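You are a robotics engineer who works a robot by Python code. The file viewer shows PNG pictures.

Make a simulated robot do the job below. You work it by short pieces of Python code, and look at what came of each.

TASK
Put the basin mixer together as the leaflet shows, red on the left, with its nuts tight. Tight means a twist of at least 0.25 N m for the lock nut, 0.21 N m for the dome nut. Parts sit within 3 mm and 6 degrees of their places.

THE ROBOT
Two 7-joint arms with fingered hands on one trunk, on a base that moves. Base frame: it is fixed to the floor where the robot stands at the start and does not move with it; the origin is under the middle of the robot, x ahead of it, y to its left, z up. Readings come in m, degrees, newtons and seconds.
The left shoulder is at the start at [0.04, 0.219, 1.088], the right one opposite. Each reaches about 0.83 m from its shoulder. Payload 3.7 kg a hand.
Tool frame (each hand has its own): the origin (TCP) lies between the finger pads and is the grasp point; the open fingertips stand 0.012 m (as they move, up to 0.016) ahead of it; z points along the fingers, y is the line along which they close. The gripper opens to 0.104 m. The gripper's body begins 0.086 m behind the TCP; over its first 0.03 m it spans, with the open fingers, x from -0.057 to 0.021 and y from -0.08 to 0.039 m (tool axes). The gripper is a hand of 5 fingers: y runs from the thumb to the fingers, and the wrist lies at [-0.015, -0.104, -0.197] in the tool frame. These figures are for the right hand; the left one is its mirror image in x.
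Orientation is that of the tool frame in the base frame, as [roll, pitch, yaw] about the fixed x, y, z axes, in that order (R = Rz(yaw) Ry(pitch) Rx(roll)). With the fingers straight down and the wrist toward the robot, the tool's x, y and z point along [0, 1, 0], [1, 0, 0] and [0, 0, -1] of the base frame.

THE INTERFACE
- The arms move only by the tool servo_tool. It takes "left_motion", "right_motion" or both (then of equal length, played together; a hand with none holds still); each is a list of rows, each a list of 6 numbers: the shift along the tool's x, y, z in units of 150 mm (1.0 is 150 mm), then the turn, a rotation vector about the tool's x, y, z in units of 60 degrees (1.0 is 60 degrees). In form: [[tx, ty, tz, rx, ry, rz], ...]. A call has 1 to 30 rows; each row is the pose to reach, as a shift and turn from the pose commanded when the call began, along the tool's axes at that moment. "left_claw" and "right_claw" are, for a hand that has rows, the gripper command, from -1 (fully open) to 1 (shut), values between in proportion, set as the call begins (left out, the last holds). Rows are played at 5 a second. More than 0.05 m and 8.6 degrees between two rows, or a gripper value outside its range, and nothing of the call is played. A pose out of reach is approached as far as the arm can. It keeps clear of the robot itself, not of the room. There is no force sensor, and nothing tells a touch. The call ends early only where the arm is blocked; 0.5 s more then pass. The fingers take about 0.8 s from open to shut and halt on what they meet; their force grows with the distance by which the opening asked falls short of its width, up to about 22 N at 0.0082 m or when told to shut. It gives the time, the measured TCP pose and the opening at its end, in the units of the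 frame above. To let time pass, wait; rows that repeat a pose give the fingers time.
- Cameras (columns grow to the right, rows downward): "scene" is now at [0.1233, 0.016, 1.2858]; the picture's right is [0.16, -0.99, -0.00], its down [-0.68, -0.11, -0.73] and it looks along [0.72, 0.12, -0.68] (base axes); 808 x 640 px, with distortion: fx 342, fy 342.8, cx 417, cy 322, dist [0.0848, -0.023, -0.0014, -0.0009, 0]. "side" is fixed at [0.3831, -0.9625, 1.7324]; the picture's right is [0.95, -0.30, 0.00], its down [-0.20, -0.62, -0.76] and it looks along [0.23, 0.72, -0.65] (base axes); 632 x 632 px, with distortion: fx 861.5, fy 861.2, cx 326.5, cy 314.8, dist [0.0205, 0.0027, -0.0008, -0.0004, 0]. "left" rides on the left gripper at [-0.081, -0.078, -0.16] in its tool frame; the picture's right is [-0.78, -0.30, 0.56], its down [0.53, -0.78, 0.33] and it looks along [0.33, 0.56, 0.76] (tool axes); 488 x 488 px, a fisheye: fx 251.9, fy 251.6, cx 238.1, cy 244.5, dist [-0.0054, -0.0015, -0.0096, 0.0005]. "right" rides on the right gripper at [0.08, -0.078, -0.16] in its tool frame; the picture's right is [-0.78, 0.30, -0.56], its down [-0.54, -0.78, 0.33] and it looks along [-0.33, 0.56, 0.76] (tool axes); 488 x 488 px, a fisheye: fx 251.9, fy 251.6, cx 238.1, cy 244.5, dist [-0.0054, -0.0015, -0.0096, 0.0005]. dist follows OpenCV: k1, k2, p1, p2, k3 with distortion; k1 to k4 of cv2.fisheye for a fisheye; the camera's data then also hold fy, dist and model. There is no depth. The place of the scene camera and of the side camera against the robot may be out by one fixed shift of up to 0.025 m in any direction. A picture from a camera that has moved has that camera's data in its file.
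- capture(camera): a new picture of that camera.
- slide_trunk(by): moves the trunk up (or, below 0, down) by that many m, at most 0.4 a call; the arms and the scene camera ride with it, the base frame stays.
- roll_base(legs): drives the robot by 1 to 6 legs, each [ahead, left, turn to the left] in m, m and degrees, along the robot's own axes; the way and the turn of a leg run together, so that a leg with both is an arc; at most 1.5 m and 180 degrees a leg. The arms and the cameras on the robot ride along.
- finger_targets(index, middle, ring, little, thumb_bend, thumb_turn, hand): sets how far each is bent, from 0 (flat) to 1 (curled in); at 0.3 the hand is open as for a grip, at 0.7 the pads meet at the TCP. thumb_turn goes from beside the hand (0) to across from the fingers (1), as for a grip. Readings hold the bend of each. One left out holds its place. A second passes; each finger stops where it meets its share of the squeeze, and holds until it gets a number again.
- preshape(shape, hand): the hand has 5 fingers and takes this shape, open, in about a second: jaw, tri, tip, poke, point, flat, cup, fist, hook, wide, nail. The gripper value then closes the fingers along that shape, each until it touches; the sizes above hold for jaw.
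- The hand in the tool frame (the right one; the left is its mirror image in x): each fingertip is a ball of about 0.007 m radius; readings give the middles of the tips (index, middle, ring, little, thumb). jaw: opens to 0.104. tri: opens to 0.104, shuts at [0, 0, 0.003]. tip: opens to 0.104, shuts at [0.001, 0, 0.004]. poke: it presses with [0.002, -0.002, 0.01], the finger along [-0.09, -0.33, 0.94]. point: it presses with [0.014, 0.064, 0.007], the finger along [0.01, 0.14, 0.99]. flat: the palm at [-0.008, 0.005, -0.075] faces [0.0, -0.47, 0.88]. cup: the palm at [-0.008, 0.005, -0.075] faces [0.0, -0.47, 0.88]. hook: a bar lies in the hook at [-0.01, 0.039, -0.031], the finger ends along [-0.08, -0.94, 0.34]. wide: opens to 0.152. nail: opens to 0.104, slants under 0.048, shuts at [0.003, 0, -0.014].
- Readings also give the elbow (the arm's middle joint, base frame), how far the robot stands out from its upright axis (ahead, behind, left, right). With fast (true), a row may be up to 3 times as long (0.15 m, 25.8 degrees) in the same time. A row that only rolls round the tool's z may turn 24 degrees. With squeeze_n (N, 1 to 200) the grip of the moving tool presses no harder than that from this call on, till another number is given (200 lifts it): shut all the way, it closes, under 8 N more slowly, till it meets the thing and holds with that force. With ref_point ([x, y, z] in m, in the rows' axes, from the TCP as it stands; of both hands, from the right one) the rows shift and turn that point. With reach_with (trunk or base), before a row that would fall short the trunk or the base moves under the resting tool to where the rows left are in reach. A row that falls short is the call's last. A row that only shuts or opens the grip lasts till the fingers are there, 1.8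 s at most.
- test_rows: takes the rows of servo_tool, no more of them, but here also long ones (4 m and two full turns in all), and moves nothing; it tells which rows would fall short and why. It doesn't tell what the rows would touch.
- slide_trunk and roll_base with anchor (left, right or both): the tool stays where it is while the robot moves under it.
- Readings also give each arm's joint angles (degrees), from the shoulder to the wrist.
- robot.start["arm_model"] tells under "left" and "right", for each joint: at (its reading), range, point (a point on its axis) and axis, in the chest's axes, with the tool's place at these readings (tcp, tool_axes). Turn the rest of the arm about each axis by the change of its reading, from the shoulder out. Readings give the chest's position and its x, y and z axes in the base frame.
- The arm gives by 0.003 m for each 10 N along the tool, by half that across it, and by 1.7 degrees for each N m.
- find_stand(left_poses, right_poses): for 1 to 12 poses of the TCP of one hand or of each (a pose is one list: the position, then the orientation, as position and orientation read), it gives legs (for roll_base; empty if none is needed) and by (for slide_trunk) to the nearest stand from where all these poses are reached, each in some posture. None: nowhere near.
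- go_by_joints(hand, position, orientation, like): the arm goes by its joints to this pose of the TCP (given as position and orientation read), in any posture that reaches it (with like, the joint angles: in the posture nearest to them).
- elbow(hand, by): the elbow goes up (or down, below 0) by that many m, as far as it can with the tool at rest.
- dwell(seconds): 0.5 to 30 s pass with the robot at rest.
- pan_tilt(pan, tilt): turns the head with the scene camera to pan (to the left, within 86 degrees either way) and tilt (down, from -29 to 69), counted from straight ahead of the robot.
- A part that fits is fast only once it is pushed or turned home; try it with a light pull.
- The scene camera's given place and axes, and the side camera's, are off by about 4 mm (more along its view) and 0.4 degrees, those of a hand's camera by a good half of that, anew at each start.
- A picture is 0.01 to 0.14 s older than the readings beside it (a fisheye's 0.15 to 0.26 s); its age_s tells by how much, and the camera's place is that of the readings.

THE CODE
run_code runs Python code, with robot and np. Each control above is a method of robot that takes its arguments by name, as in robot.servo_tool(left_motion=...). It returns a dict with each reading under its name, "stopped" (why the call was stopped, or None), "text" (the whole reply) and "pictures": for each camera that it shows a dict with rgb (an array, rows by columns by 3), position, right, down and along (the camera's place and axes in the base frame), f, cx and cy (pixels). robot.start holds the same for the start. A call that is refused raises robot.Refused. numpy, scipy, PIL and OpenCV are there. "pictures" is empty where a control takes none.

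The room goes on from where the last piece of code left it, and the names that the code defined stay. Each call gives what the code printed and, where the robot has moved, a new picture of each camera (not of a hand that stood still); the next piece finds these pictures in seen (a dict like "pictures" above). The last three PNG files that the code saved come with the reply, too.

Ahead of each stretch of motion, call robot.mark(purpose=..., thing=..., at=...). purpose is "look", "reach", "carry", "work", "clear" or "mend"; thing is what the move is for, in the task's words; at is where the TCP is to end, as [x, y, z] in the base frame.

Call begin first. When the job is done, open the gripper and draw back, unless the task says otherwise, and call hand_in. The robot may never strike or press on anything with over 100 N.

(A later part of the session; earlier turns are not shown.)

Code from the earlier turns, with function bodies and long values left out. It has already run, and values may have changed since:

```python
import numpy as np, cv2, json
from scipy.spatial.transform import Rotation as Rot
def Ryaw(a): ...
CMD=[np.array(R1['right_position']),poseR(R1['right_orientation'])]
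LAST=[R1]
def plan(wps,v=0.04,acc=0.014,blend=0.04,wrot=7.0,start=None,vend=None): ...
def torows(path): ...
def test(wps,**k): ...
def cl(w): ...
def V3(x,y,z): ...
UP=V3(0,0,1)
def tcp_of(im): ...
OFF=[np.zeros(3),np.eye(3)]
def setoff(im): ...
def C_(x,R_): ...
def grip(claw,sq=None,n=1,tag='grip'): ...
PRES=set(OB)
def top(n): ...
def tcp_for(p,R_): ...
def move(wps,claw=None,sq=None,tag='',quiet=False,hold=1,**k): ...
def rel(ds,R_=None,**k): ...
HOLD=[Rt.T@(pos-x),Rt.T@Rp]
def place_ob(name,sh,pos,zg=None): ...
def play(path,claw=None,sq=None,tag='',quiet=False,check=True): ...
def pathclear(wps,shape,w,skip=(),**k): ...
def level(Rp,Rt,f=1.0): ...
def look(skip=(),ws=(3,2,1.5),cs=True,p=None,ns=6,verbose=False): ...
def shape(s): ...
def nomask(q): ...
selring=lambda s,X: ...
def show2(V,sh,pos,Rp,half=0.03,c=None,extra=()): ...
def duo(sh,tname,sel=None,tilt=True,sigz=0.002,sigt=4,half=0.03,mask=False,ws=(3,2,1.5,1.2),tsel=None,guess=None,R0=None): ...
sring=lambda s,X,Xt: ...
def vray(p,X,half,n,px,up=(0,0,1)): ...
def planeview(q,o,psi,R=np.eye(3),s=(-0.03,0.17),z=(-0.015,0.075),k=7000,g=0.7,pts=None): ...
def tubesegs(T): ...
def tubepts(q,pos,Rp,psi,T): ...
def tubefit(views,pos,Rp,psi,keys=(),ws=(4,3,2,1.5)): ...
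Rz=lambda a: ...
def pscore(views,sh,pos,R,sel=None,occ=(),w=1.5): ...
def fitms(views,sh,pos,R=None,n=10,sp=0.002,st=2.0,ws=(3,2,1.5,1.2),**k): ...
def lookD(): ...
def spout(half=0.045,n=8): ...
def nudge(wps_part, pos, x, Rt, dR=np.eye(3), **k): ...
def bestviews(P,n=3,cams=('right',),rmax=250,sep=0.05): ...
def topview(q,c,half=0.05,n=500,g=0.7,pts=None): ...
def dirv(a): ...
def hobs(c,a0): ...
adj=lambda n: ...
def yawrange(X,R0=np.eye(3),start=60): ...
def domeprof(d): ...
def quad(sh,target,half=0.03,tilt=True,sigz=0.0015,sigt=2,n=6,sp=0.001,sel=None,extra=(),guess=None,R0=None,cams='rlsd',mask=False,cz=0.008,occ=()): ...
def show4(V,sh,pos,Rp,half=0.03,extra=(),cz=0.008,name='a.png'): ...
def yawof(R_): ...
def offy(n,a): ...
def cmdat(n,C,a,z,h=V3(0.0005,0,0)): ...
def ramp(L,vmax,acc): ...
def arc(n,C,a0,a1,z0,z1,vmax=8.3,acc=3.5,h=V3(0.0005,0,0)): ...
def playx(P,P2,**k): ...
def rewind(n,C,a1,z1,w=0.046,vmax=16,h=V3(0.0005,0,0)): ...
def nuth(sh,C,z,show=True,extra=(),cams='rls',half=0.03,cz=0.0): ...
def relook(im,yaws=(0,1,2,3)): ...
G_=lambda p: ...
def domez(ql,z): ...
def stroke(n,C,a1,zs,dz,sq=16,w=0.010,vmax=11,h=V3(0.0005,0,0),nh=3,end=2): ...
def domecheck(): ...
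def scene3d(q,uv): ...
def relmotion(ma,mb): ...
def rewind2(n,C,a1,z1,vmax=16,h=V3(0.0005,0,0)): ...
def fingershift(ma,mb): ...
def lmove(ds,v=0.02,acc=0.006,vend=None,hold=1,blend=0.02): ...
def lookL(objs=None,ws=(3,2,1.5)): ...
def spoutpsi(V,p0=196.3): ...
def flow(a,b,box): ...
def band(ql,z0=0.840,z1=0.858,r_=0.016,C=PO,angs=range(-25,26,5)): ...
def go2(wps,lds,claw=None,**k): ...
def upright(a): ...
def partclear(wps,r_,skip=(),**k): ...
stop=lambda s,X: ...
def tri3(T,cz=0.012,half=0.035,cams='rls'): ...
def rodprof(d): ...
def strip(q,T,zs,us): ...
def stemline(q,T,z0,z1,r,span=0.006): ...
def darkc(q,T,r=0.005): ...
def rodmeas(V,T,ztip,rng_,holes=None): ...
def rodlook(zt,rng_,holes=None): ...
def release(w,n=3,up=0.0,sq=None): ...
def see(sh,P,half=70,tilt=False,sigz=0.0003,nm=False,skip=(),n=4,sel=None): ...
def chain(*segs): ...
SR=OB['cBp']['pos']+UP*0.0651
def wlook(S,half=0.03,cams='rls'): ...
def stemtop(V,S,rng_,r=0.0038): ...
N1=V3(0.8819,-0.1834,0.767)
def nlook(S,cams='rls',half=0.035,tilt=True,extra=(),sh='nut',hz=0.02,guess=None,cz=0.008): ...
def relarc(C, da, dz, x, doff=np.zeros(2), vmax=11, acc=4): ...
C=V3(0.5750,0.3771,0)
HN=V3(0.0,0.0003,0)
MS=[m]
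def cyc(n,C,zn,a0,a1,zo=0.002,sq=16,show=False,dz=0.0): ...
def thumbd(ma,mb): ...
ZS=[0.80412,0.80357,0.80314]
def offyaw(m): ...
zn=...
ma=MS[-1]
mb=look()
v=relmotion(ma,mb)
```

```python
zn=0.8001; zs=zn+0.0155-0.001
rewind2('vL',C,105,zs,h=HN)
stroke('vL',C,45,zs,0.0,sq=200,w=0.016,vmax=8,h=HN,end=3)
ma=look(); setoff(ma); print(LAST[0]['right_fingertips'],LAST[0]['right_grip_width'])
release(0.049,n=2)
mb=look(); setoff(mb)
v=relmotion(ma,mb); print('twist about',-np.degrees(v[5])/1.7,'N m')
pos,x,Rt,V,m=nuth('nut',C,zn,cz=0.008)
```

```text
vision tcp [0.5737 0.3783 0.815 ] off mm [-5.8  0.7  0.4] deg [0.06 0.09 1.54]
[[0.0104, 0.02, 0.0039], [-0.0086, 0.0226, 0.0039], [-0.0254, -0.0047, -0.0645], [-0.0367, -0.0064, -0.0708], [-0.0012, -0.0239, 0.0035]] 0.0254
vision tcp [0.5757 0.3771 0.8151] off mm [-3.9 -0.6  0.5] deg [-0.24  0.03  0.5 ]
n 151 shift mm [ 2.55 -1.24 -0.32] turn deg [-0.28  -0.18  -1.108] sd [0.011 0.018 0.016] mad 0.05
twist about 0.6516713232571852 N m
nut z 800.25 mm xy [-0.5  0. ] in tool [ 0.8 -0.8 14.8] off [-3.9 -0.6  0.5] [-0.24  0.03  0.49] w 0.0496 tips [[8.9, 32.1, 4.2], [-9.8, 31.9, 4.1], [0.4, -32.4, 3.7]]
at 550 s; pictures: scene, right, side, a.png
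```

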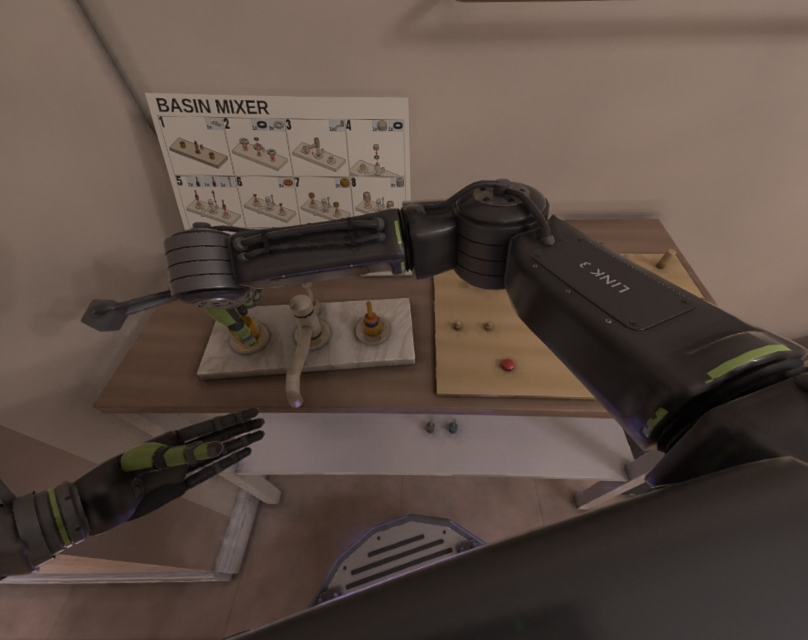

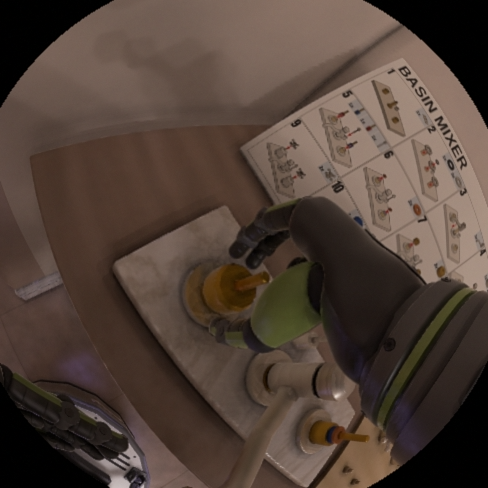

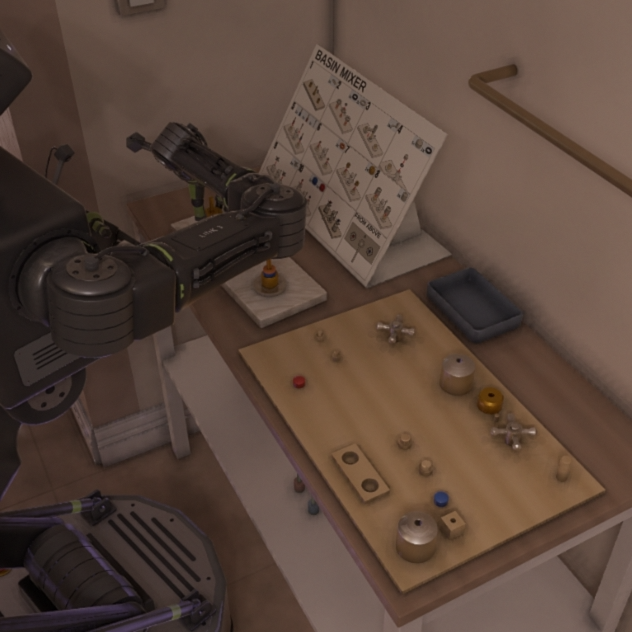

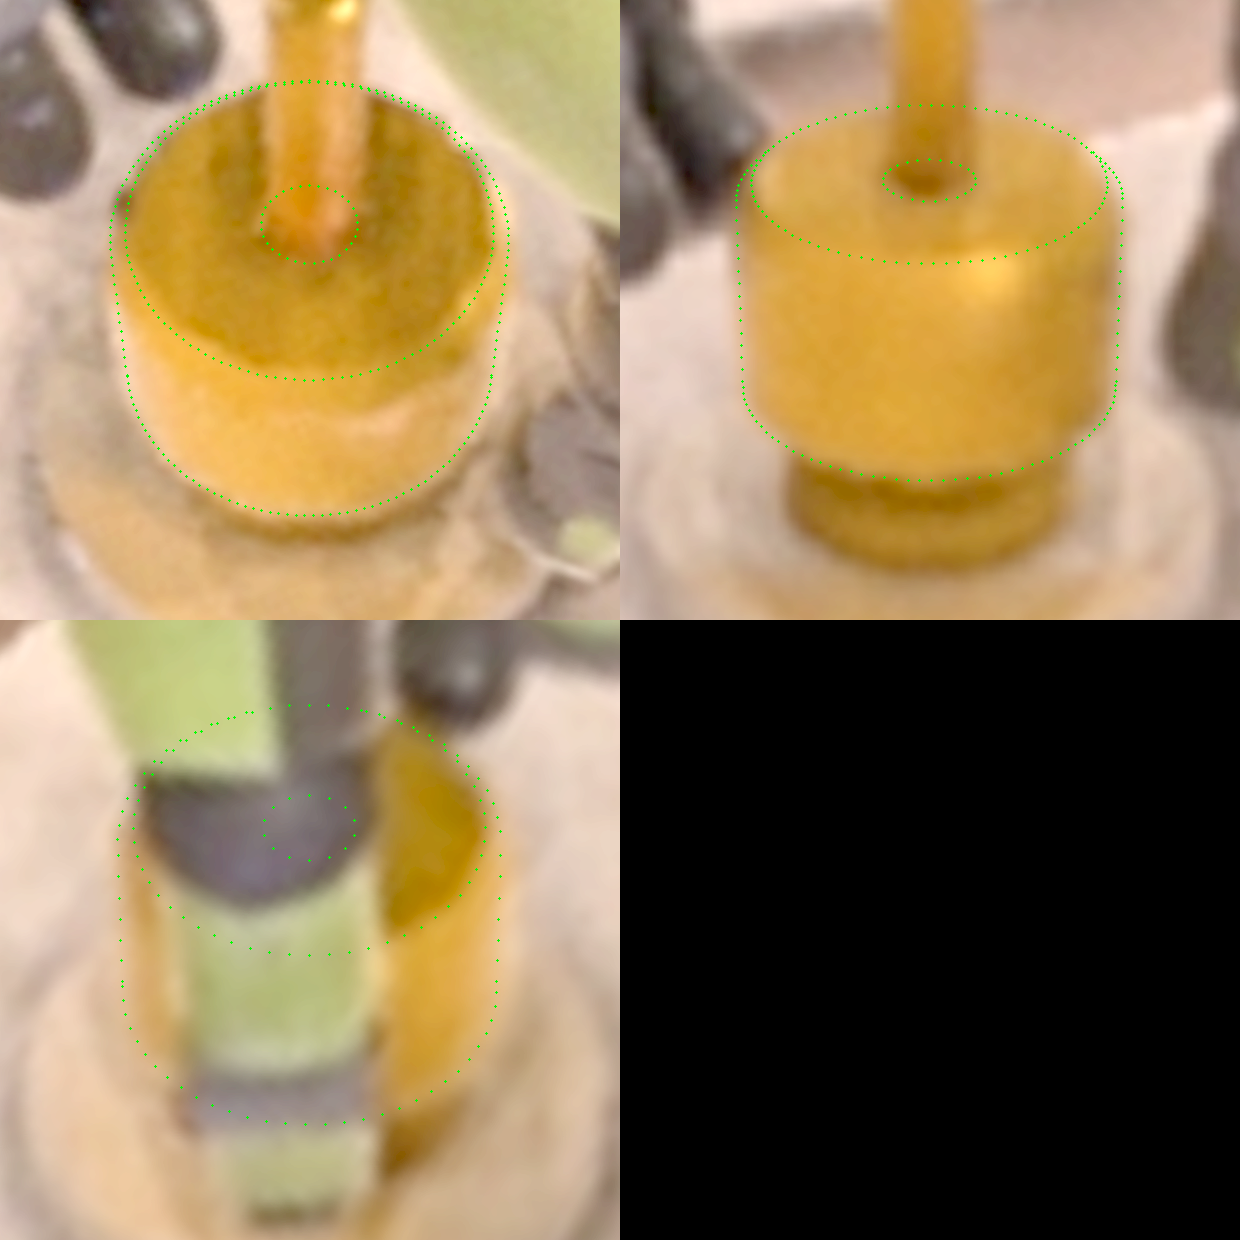

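```python
place_ob('nL','nut',[0.5748,0.3771,0.8002]); PRES.discard('wL')
robot.mark(purpose='clear',thing='first lock nut',at=(x+UP*0.08).tolist())
Rg=Ryaw(15); xs=x.copy()
wps=[C_(xs+V3(0,0,0.09),Ryaw(45)),C_(V3(0.69,0.17,0.905),Ryaw(35))]
OFF[0]=V3(-0.001,-0.0025,0.001); OFF[1]=Rz(0.5)
wps+=[C_(N1+V3(-0.02,0.03,0.11),Rg),C_(N1+UP*0.040,Rg)]
pathclear([(p+OFF[0],OFF[1]@R_) for p,R_ in wps],'tri',0.05,skip=('cL','nL','vL'))
test(wps)
P=plan(wps,blend=0.035)
play(P[:3],quiet=True) if False else None
robot.mark(purpose='reach',thing='second lock nut',at=(N1+UP*0.017).tolist())
move(wps,hold=2,blend=0.035)
pos,x,Rt,h,m0=see('nut',N1)
```

```text
path clearance (12.2, 'n1') at [ 0.8829 -0.1809  0.806 ] 94 95
22 rows: every row is in reach
right fingertips at the last pose, as now bent (base frame): [[0.911, -0.163, 0.804], [0.915, -0.18, 0.804], [0.882, -0.206, 0.864], [0.883, -0.217, 0.87], [0.85, -0.188, 0.805]]
t 556.0 pos [0.881, -0.1799, 0.8094] read-cmd mm [-1.9  1.   3.4] deg [ 0.03 -0.1   0.3 ] w 0.0496 q [70.4, 77.9, -82.0, 93.1, 62.8, -47.3, 38.3] elb [0.5578, -0.3997, 1.0644]
  tips [[8.9, 32.1, 4.2], [-9.8, 31.9, 4.1], [-24.4, -7.8, -55.8], [-36.3, -9.1, -62.1], [0.6, -31.6, 2.8]] bend [0.51, 0.51, 0.95, 0.96, 0.52, 1.0]
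vision tcp [ 0.8817 -0.182   0.8093] off mm [-1.2 -1.1  3.3] deg [ 0.24 -0.57  0.63]
  score 112 [ 0.8817 -0.1834  0.7671] [ 0. -0.]
  score 111 [ 0.8818 -0.1834  0.7671] [ 0. -0.]
  score 111 [ 0.8818 -0.1834  0.767 ] [ 0. -0.]
in tool [-1.5 -0.8 42.2]
at 556 s; pictures: scene, right, side, a.png
```

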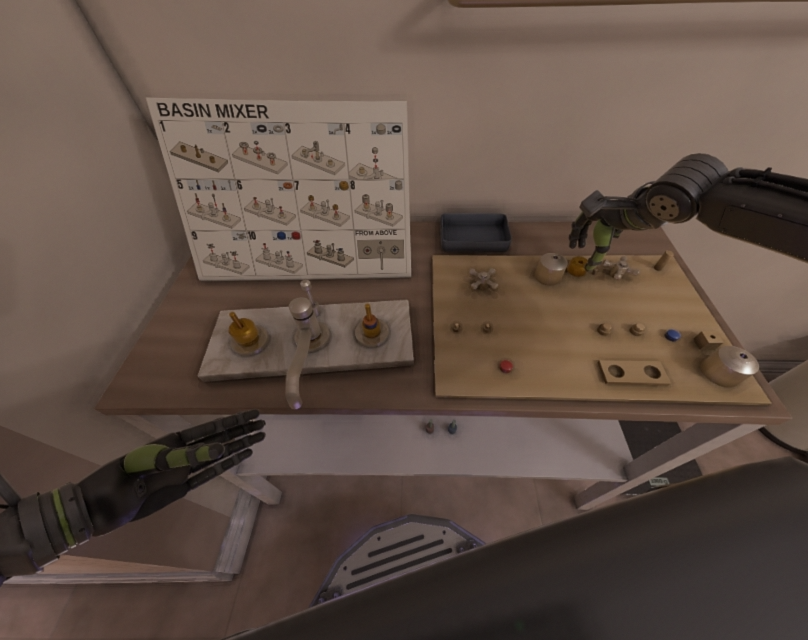

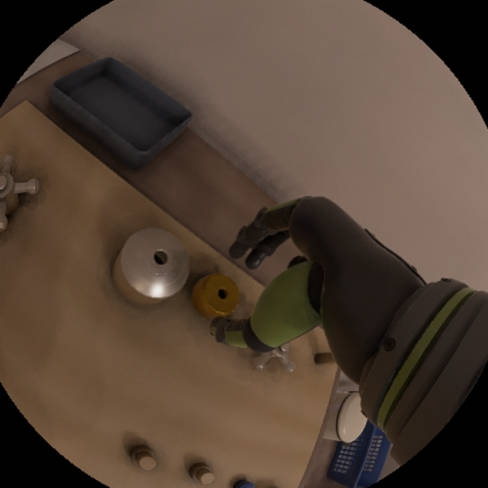

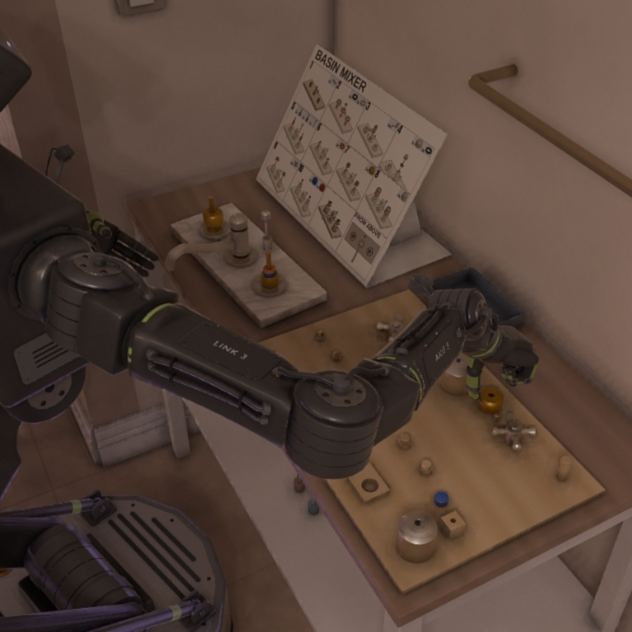

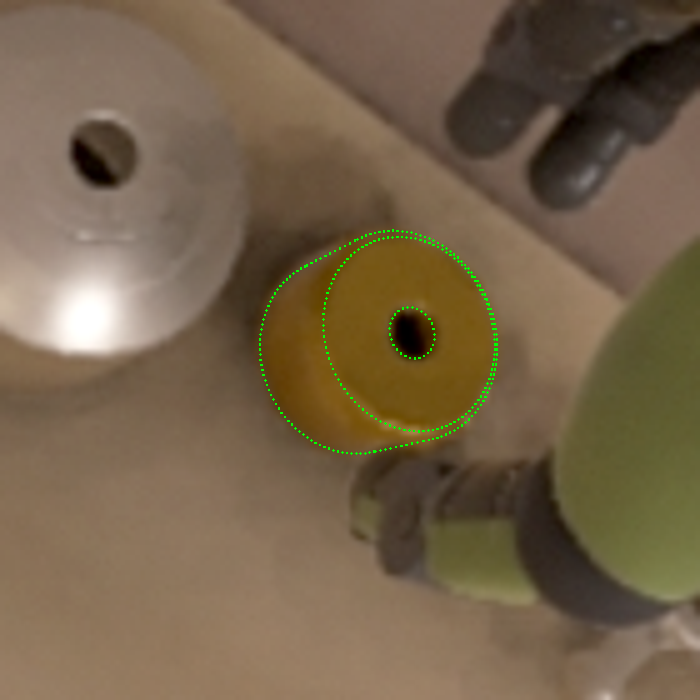

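```python
HN0=V3(0.0,0.0004,0.0165)
d=Rt@(h-HN0); d[2]+=0.0005; print(d)
rel([d],v=0.008,acc=0.003,hold=2)
pos,x,Rt,h,m0=see('nut',N1)
e=h-HN0
if np.abs(e[:2]).max()<0.0025 and abs(e[2])<0.002:
    play([(CMD[0]+Rt@(e*V3(.6,.6,0)),CMD[1])]*4,claw=cl(0.018),sq=10)
    pos,x,Rt,h,m0=see('nut',N1,tilt=False,sigz=0.0007,nm=True,half=60)
```

```text
[-0.0005 -0.0017 -0.0253]
t 557.7 pos [0.8799, -0.1809, 0.781] read-cmd mm [-2.5  1.7  0.3] deg [ 0.03 -0.1   0.3 ] w 0.0496 q [67.3, 76.8, -83.0, 91.5, 60.5, -43.6, 40.2] elb [0.5583, -0.4002, 1.0543]
  tips [[8.9, 32.1, 4.2], [-9.8, 31.9, 4.1], [-24.4, -7.8, -55.8], [-36.3, -9.1, -62.1], [0.6, -31.6, 2.8]] bend [0.51, 0.51, 0.95, 0.96, 0.52, 1.0]
vision tcp [ 0.8811 -0.1806  0.7822] off mm [-1.4  2.   1.5] deg [ 0.27 -0.49  0.61]
  score 102 [ 0.8817 -0.1837  0.767 ] [ 0. -0.]
  score 100 [ 0.8816 -0.1834  0.7671] [ 0. -0.]
  score 100 [ 0.8816 -0.1834  0.7671] [ 0. -0.]
in tool [-3.2 -0.4 15.1]
at 558 s; pictures: scene, right, side, a.png
```

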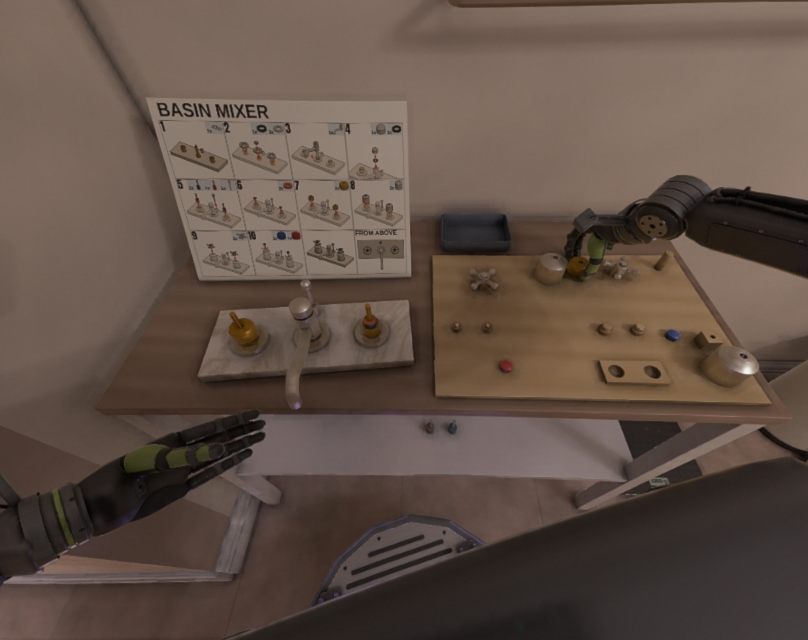

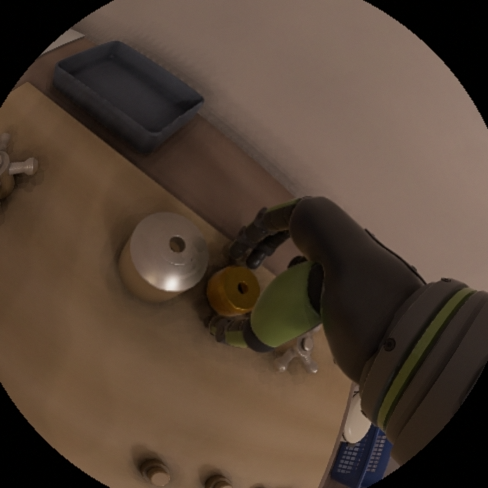

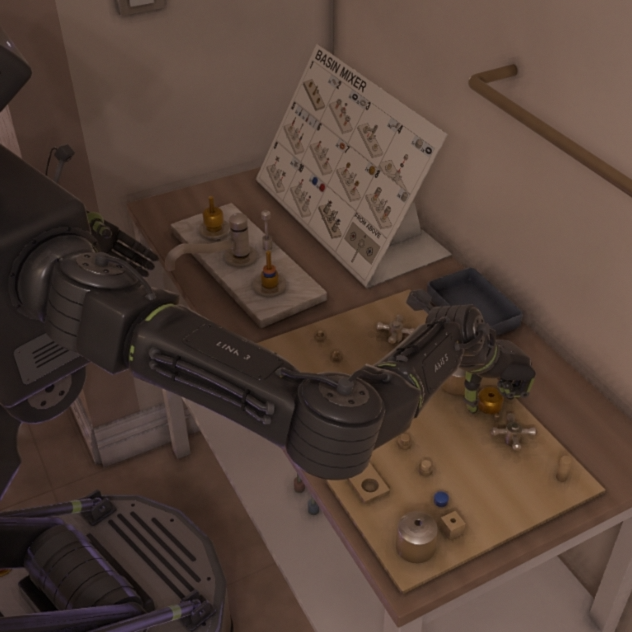

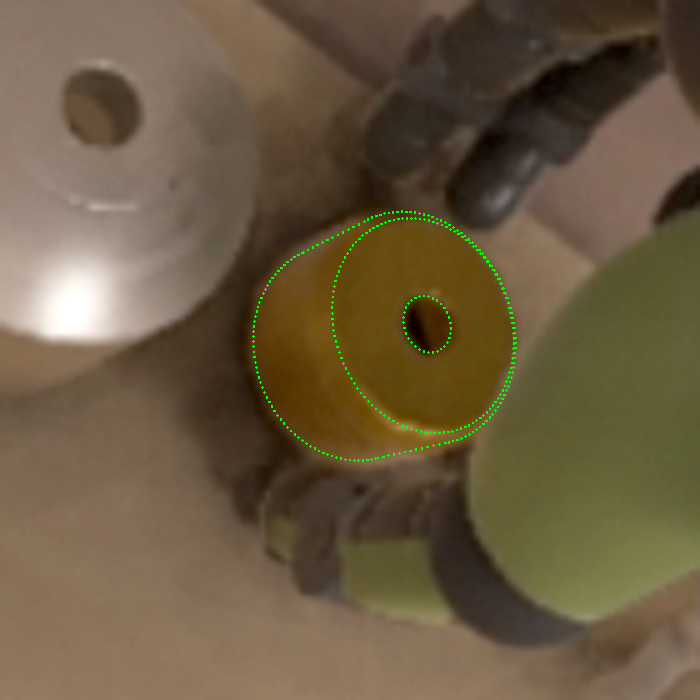

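```python
e=h-HN0
rel([Rt@(e*V3(.85,.8,.6))],v=0.002,acc=0.001,hold=1)
grip(cl(0.018),10,n=3)
pos,x,Rt,h,m0=see('nut',N1,tilt=False,sigz=0.0007,nm=True,half=60)
```

```text
t 558.6 pos [0.8825, -0.1839, 0.7827] read-cmd mm [-0.1  1.4  1.2] deg [ 0.05 -0.19  0.3 ] w 0.0496 q [67.4, 77.0, -82.9, 91.2, 61.1, -43.4, 39.4] elb [0.5561, -0.3985, 1.058]
  tips [[8.9, 32.1, 4.2], [-9.8, 31.9, 4.1], [-24.4, -7.8, -55.8], [-36.3, -9.1, -62.1], [0.6, -31.6, 2.8]] bend [0.51, 0.51, 0.95, 0.96, 0.52, 1.0]
t 560.1 pos [0.8825, -0.1838, 0.7823] read-cmd mm [-0.1  1.5  0.8] deg [ 0.03 -0.1   0.3 ] w 0.0326 q [67.3, 77.0, -82.9, 91.2, 61.0, -43.4, 39.4] elb [0.5561, -0.3985, 1.058]
  tips [[9.3, 22.4, 4.0], [-8.9, 22.0, 3.0], [-25.1, -7.1, -63.1], [-35.8, -8.1, -68.6], [-0.5, -23.8, 3.1]] bend [0.57, 0.59, 1.0, 1.0, 0.57, 1.0]
vision tcp [ 0.8817 -0.1837  0.7835] off mm [-0.8  1.6  1.9] deg [ 0.37 -0.16  0.52]
  score 109 [ 0.8824 -0.1824  0.7683] [ 0. -0.]
  score 106 [ 0.8826 -0.1824  0.7682] [-0. -0.]
  score 106 [ 0.8827 -0.1824  0.7681] [-0. -0.]
in tool [ 1.   1.  15.1]
at 560 s; pictures: scene, right, side, a.png
```

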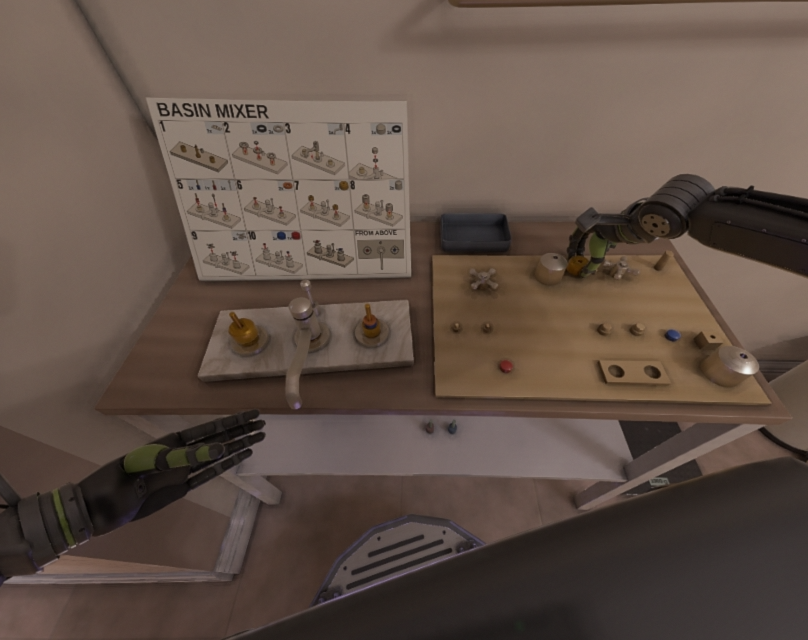

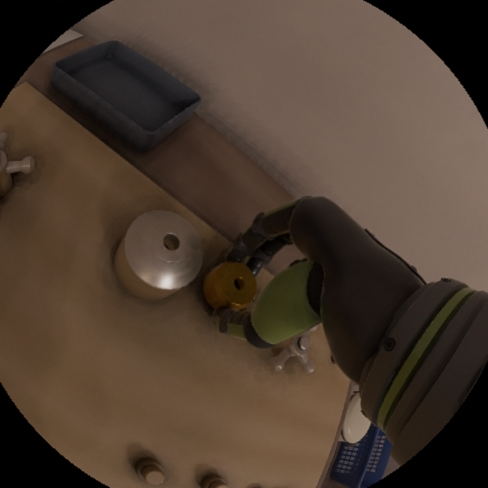

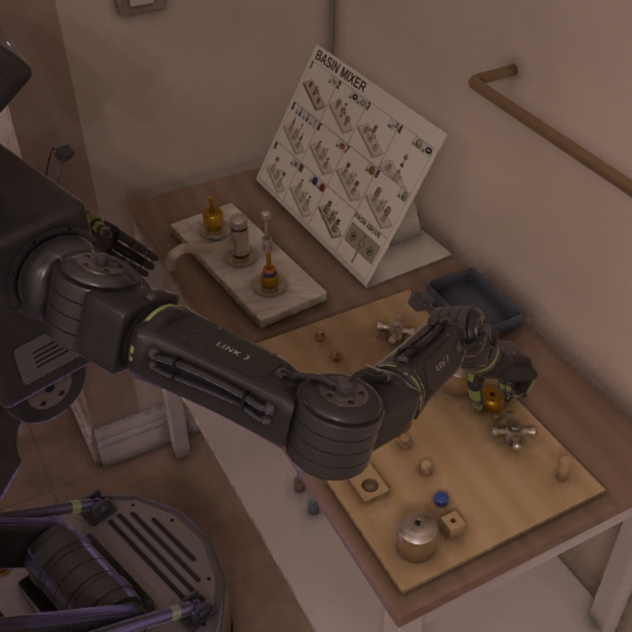

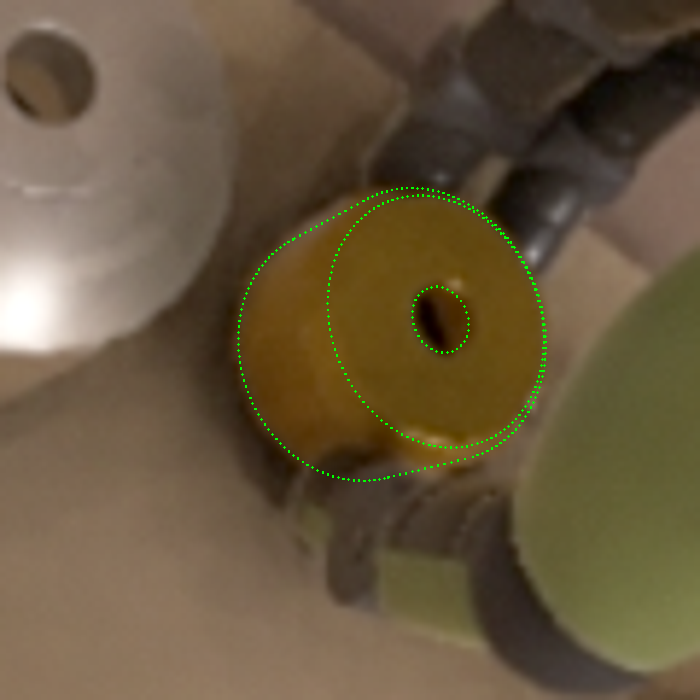

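```python
HOLD[0]=V3(0.0003,0.0010,0.0163); HOLD[1]=Rt.T.copy()
PRES.discard('n1')
robot.mark(purpose='carry',thing='second lock nut',at=[0.6333,0.1813,0.822])
p0=CMD[0].copy(); R0=CMD[1].copy()
wps=[C_(x+V3(0,0,0.09),Ryaw(20))]
OFF[0]=V3(-0.003,-0.0015,0.002); OFF[1]=Rz(0.55)
Ru=upright(172); X1=tcp_for(SR+UP*0.005,Ru)
wps+=[C_(V3(0.75,0.0,0.905),Ryaw(95)),C_(X1+V3(0.01,-0.02,0.03),Ryaw(166)),C_(X1,Ru)]
w_=[(p+OFF[0],OFF[1]@R_) for p,R_ in wps]; pathclear(w_,'tri',0.034); partclear(w_,0.019,skip=('pegN',))
P=chain(([(p0+UP*0.012,R0)],dict(v=0.006,acc=0.003,vend=0.02)),(wps,dict(v=0.04,acc=0.009,vend=0.005,wrot=8.2)))
print(len(P))
play(P+P[-1:]*2)
St=V3(0.6339,0.1813,0.8543)
pos,Rp,x,Rt,V=nlook(St,extra=['cBp'],cz=0.0)
```

```text
path clearance (19.5, 'pegN') at [ 0.8826 -0.1853  0.7871] 0 119
part clearance (3.7, 'pegN')
30
t 567.7 pos [0.6336, 0.1818, 0.8769] read-cmd mm [-3.8 -1.1  3.3] deg [0.23 0.12 0.25] w 0.0324 q [82.6, 18.5, -79.6, 69.1, 118.1, -97.0, -91.1] elb [0.654, -0.1003, 1.0539]
  tips [[9.3, 22.4, 4.0], [-8.9, 22.0, 3.0], [-24.9, -4.9, -66.2], [-37.6, -5.8, -70.8], [-0.5, -23.8, 3.1]] bend [0.58, 0.59, 1.0, 1.0, 0.57, 1.0]
vision tcp [0.6341 0.1821 0.8747] off mm [-3.3 -0.8  1.1] deg [ 0.27 -0.03  0.42]
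  score 212 [0.6338 0.18   0.8611] [-1.2  1.3]
  score 212 [0.6338 0.1801 0.8611] [-1.2  1.1]
  score 212 [0.6338 0.18   0.8611] [-1.1  1.4]
base-S [-0.09 -1.26  6.77] hole-S [-0.5  -0.83 26.76] by hand [-0.89  0.65  4.13] in tool [ 2.1 -0.  13.7]
at 568 s; pictures: scene, right, side, a.png
```

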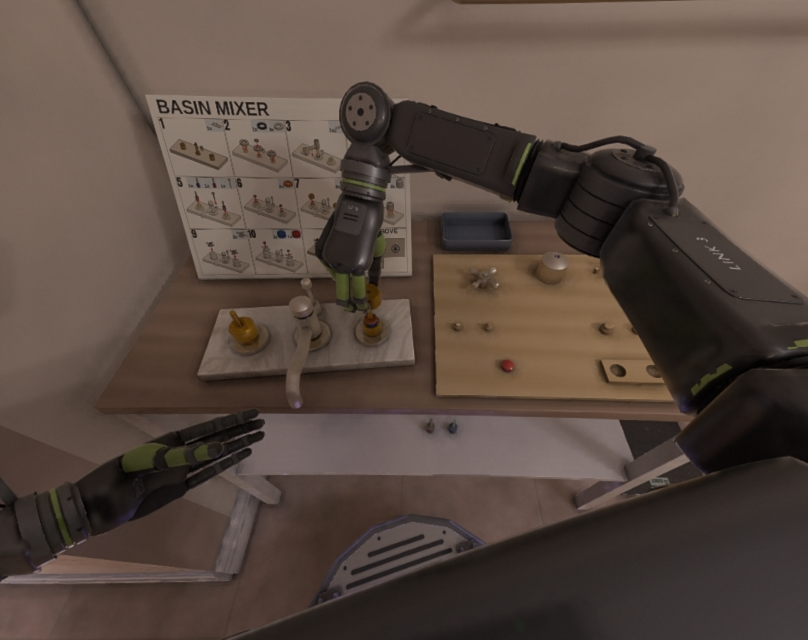

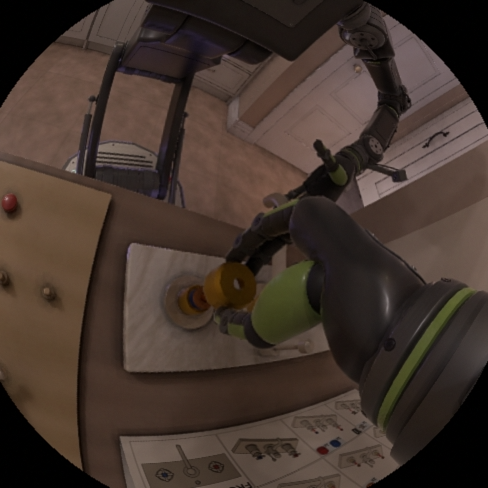

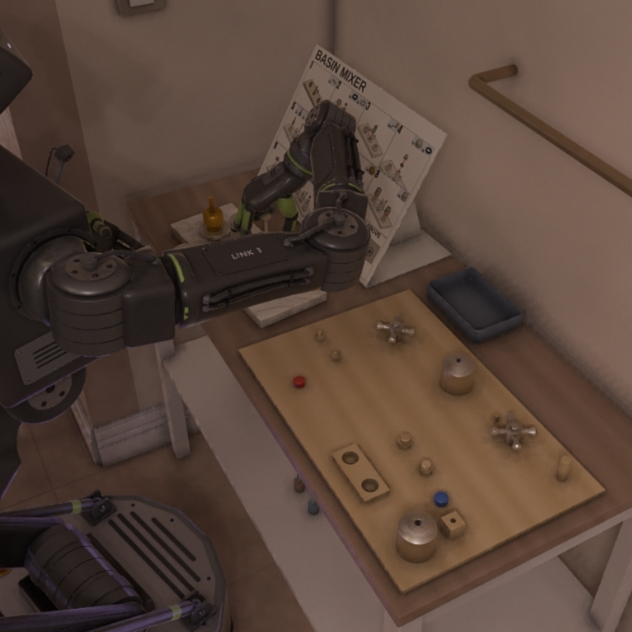

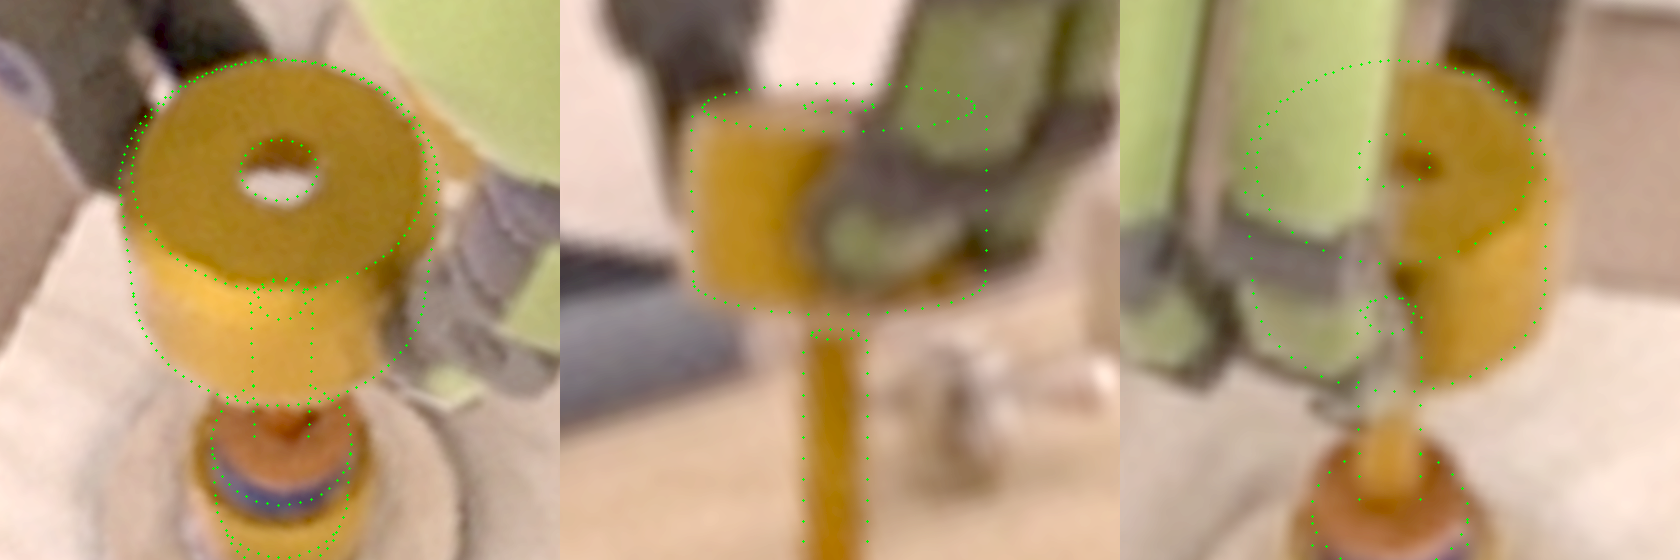

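```python
HOLD[0]=V3(0.0018,0.0002,0.0143); HOLD[1]=Rt.T@Rp
dR=level(Rp,np.eye(3),0.6)
pos=x+Rt@HOLD[0]
nudge([St+V3(0.0002,0.0,-0.013)],pos,x,Rt,dR=dR,v=0.006,acc=0.002,hold=2)
pos,Rp,x,Rt,V=nlook(St,extra=['cBp'],cz=0.008)
```

```text
t 569.4 pos [0.6338, 0.1824, 0.8565] read-cmd mm [-4.3 -1.3  2. ] deg [-0.04 -0.05  0.35] w 0.0315 q [80.5, 18.5, -79.7, 68.4, 117.0, -95.9, -92.8] elb [0.6549, -0.103, 1.0418]
  tips [[8.7, 21.3, 4.3], [-8.5, 21.2, 3.3], [-24.9, -4.9, -66.2], [-37.6, -5.8, -70.8], [0.3, -25.3, 2.9]] bend [0.58, 0.59, 1.0, 1.0, 0.58, 1.0]
vision tcp [0.635  0.1806 0.8561] off mm [-3.1 -3.1  1.6] deg [ 0.05 -0.13  0.45]
  score 215 [0.635  0.1794 0.8416] [0.9 0.4]
  score 215 [0.635  0.1794 0.8416] [0.9 0.4]
  score 214 [0.635  0.1794 0.8416] [0.9 0.4]
base-S [  1.08  -1.88 -12.74] hole-S [ 1.4  -1.73  7.26] by hand [  0.43  -2.33 -12.49] in tool [ 1.3 -0.4 14.5]
at 569 s; pictures: scene, right, side, a.png
```

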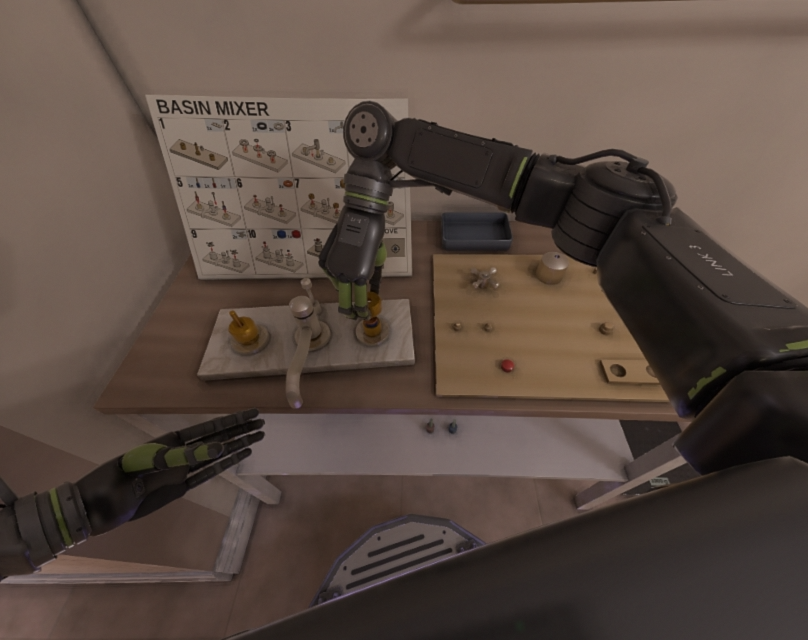

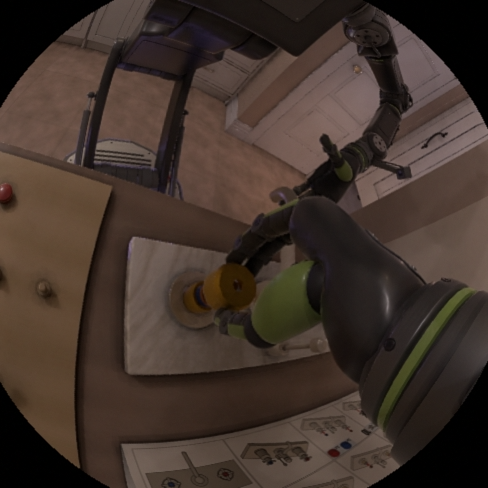

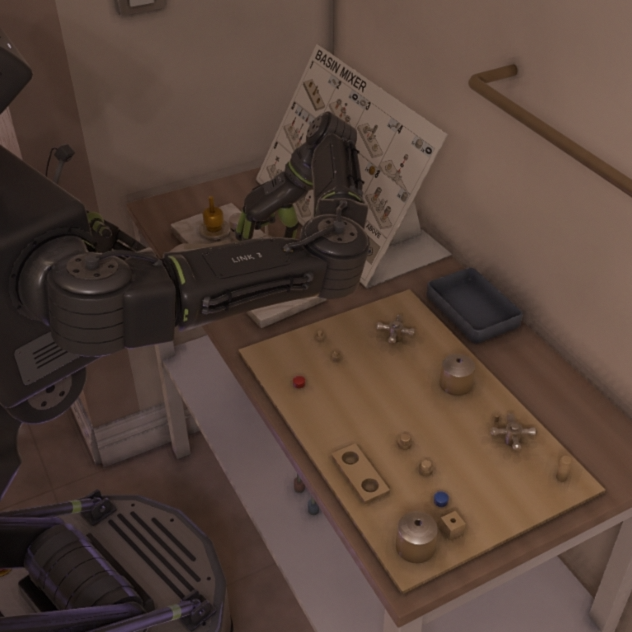

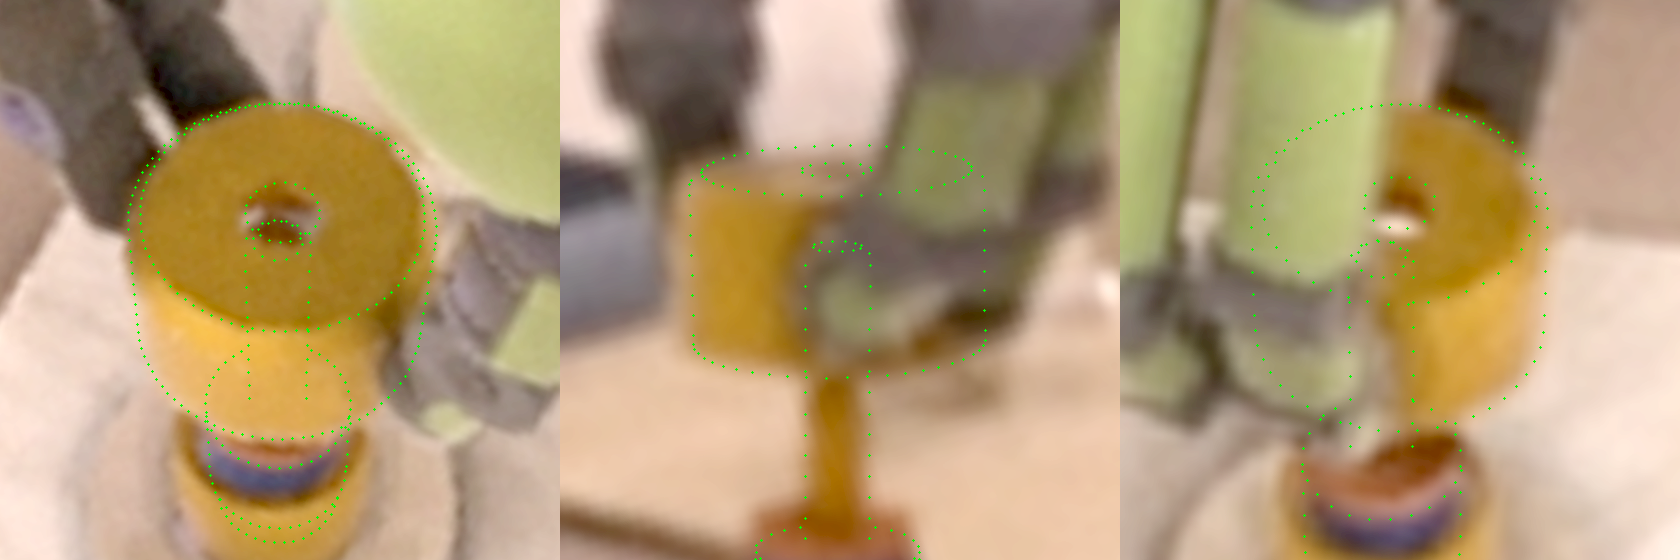

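```python
HOLD[0]=Rt.T@(pos-x); HOLD[1]=Rt.T@Rp
rel([V3(-0.0011,0.0014,-0.001),V3(-0.0011,0.0014,-0.0135)],v=0.003,acc=0.0012,blend=0.001,hold=2)
pos,Rp,x,Rt,V=nlook(St,extra=['cBp'],cz=0.008)
```

```text
t 571.3 pos [0.6334, 0.1849, 0.8427] read-cmd mm [-3.6 -0.2  1.7] deg [ 0.16 -0.08  0.45] w 0.0313 q [79.1, 17.9, -80.0, 67.7, 115.9, -95.0, -93.7] elb [0.6524, -0.1005, 1.0316]
  tips [[9.5, 21.5, 3.7], [-8.5, 22.5, 2.6], [-24.9, -4.9, -66.2], [-37.6, -5.8, -70.8], [-2.3, -24.4, 2.5]] bend [0.58, 0.59, 1.0, 1.0, 0.58, 1.0]
vision tcp [0.6344 0.1827 0.8428] off mm [-2.6 -2.4  1.8] deg [-0.15 -0.28  0.55]
  score 202 [0.6341 0.1823 0.8275] [-0.3  0.3]
  score 201 [0.6339 0.182  0.8275] [0.4 0.9]
  score 201 [0.6339 0.182  0.8275] [0.4 0.9]
base-S [  0.24   0.95 -26.84] hole-S [ 0.14  1.06 -6.84] by hand [  0.47   0.13 -26.03] in tool [ 0.5 -0.  15.4]
at 571 s; pictures: scene, right, side, a.png
```

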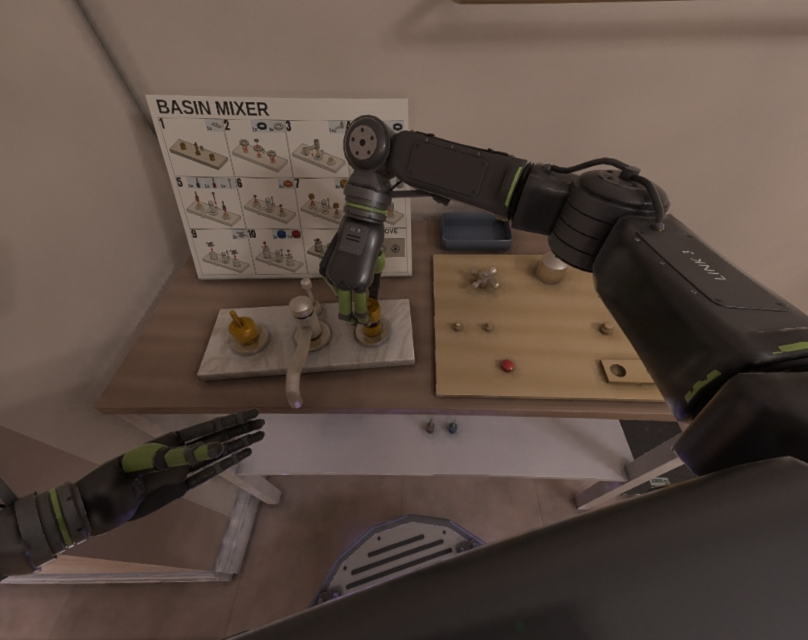

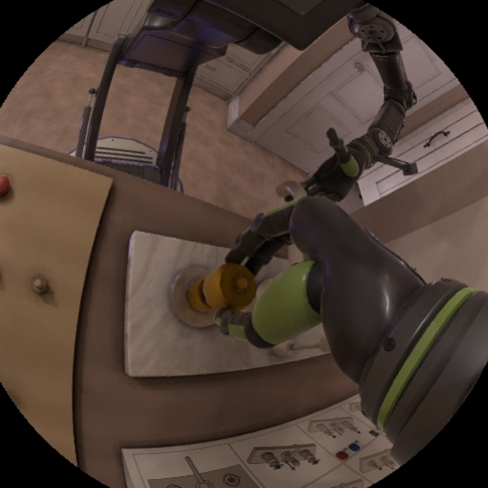

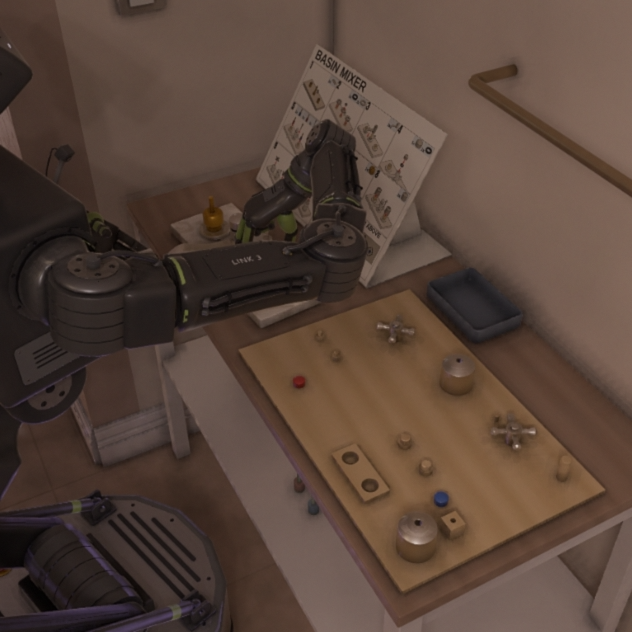

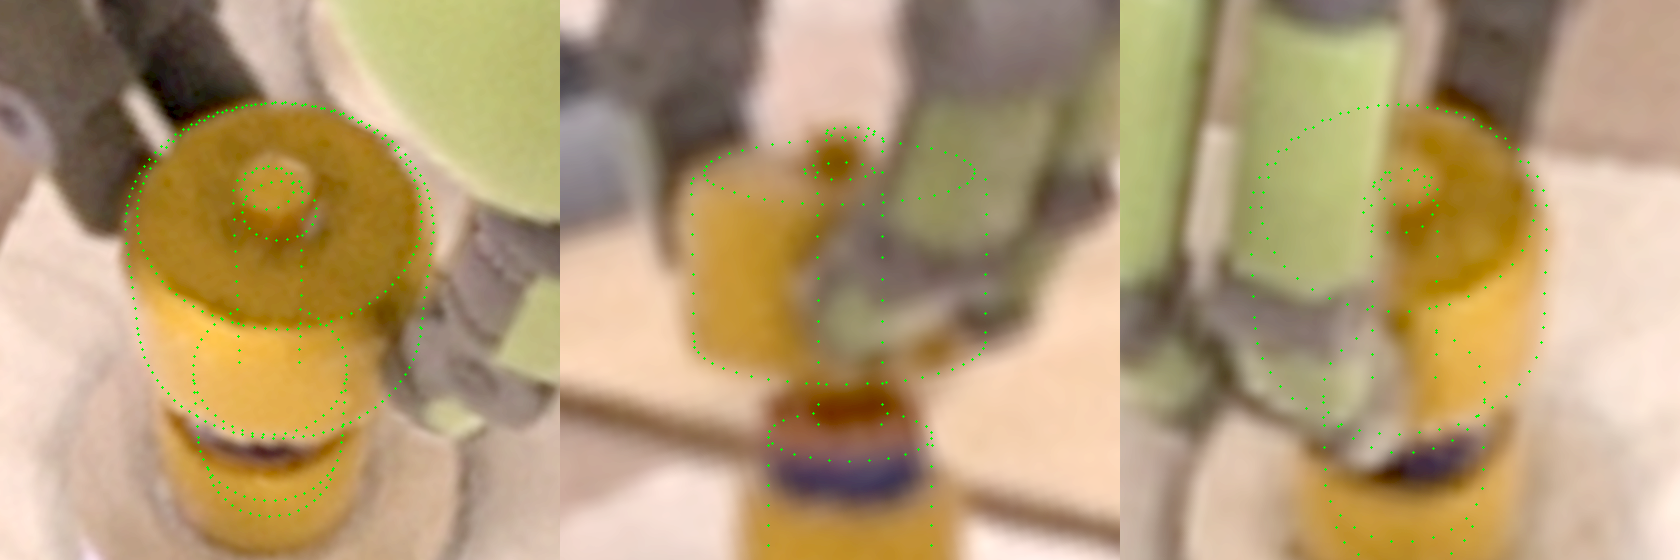

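```python
HOLD[0]=V3(0.0008,-0.0002,0.015); HOLD[1]=Rt.T@Rp
rel([V3(-0.001,-0.0008,-0.008),V3(-0.001,-0.0008,-0.0235)],v=0.005,acc=0.002,blend=0.002,hold=2)
pos,Rp,x,Rt,V=nlook(top('vR'),extra=['vR'],cz=0.008)
for da in(-150,-160,-170,-180):
    P=relarc(pos,da,0.0005,x); t=robot.test_rows(right_motion=torows(P)); print(da,len(P),(t if isinstance(t,str) else t['text'])[:200])
```

```text
t 573.2 pos [0.6327, 0.1831, 0.8207] read-cmd mm [-3.3 -1.2  3.2] deg [-0.15 -0.13  0.45] w 0.0292 q [77.0, 17.9, -80.4, 67.3, 114.2, -93.7, -95.1] elb [0.6493, -0.0968, 1.0222]
  tips [[8.8, 22.1, 4.0], [-8.5, 22.5, 2.6], [-24.9, -4.9, -66.2], [-37.6, -5.8, -70.8], [-0.1, -23.8, 2.8]] bend [0.58, 0.59, 1.0, 1.0, 0.59, 1.0]
vision tcp [0.6334 0.1817 0.8203] off mm [-2.6 -2.6  2.8] deg [-0.17 -0.08  0.44]
  score 194 [0.6326 0.1797 0.8055] [0.8 2.7]
  score 194 [0.6325 0.1798 0.8055] [0.9 2.6]
  score 194 [0.6325 0.1797 0.8055] [0.8 2.6]
base-S [-0.71 -1.54 -3.65] hole-S [-0.45 -0.6  16.32] by hand [-0.08 -0.33 -3.91] in tool [ 2.1  0.3 14.7]
-150 17 every row is in reach
right fingertips at the last pose, as now bent (base frame): [[0.65, 0.197, 0.816], [0.656, 0.179, 0.817], [0.635, 0.154, 0.885], [0.639, 0.143, 0.89], [0.61, 0.171, 0.816]]
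-160 17 every row is in reach
right fingertips at the last pose, as now bent (base frame): [[0.652, 0.193, 0.816], [0.655, 0.175, 0.817], [0.631, 0.154, 0.885], [0.632, 0.142, 0.89], [0.608, 0.175, 0.816]]
-170 18 every row is in reach
right fingertips at the last pose, as now bent (base frame): [[0.654, 0.189, 0.816], [0.654, 0.171, 0.817], [0.626, 0.155, 0.885], [0.625, 0.143, 0.89], [0.608, 0.179, 0.816]]
-180 19 every row is in reach
right fingertips at the last pose, as now bent (base frame): [[0.655, 0.185, 0.816], [0.652, 0.168, 0.817], [0.621, 0.156, 0.885], [0.619, 0.144, 0.89], [0.607, 0.183, 0.816]]
at 573 s; pictures: scene, right, side, a.png
```

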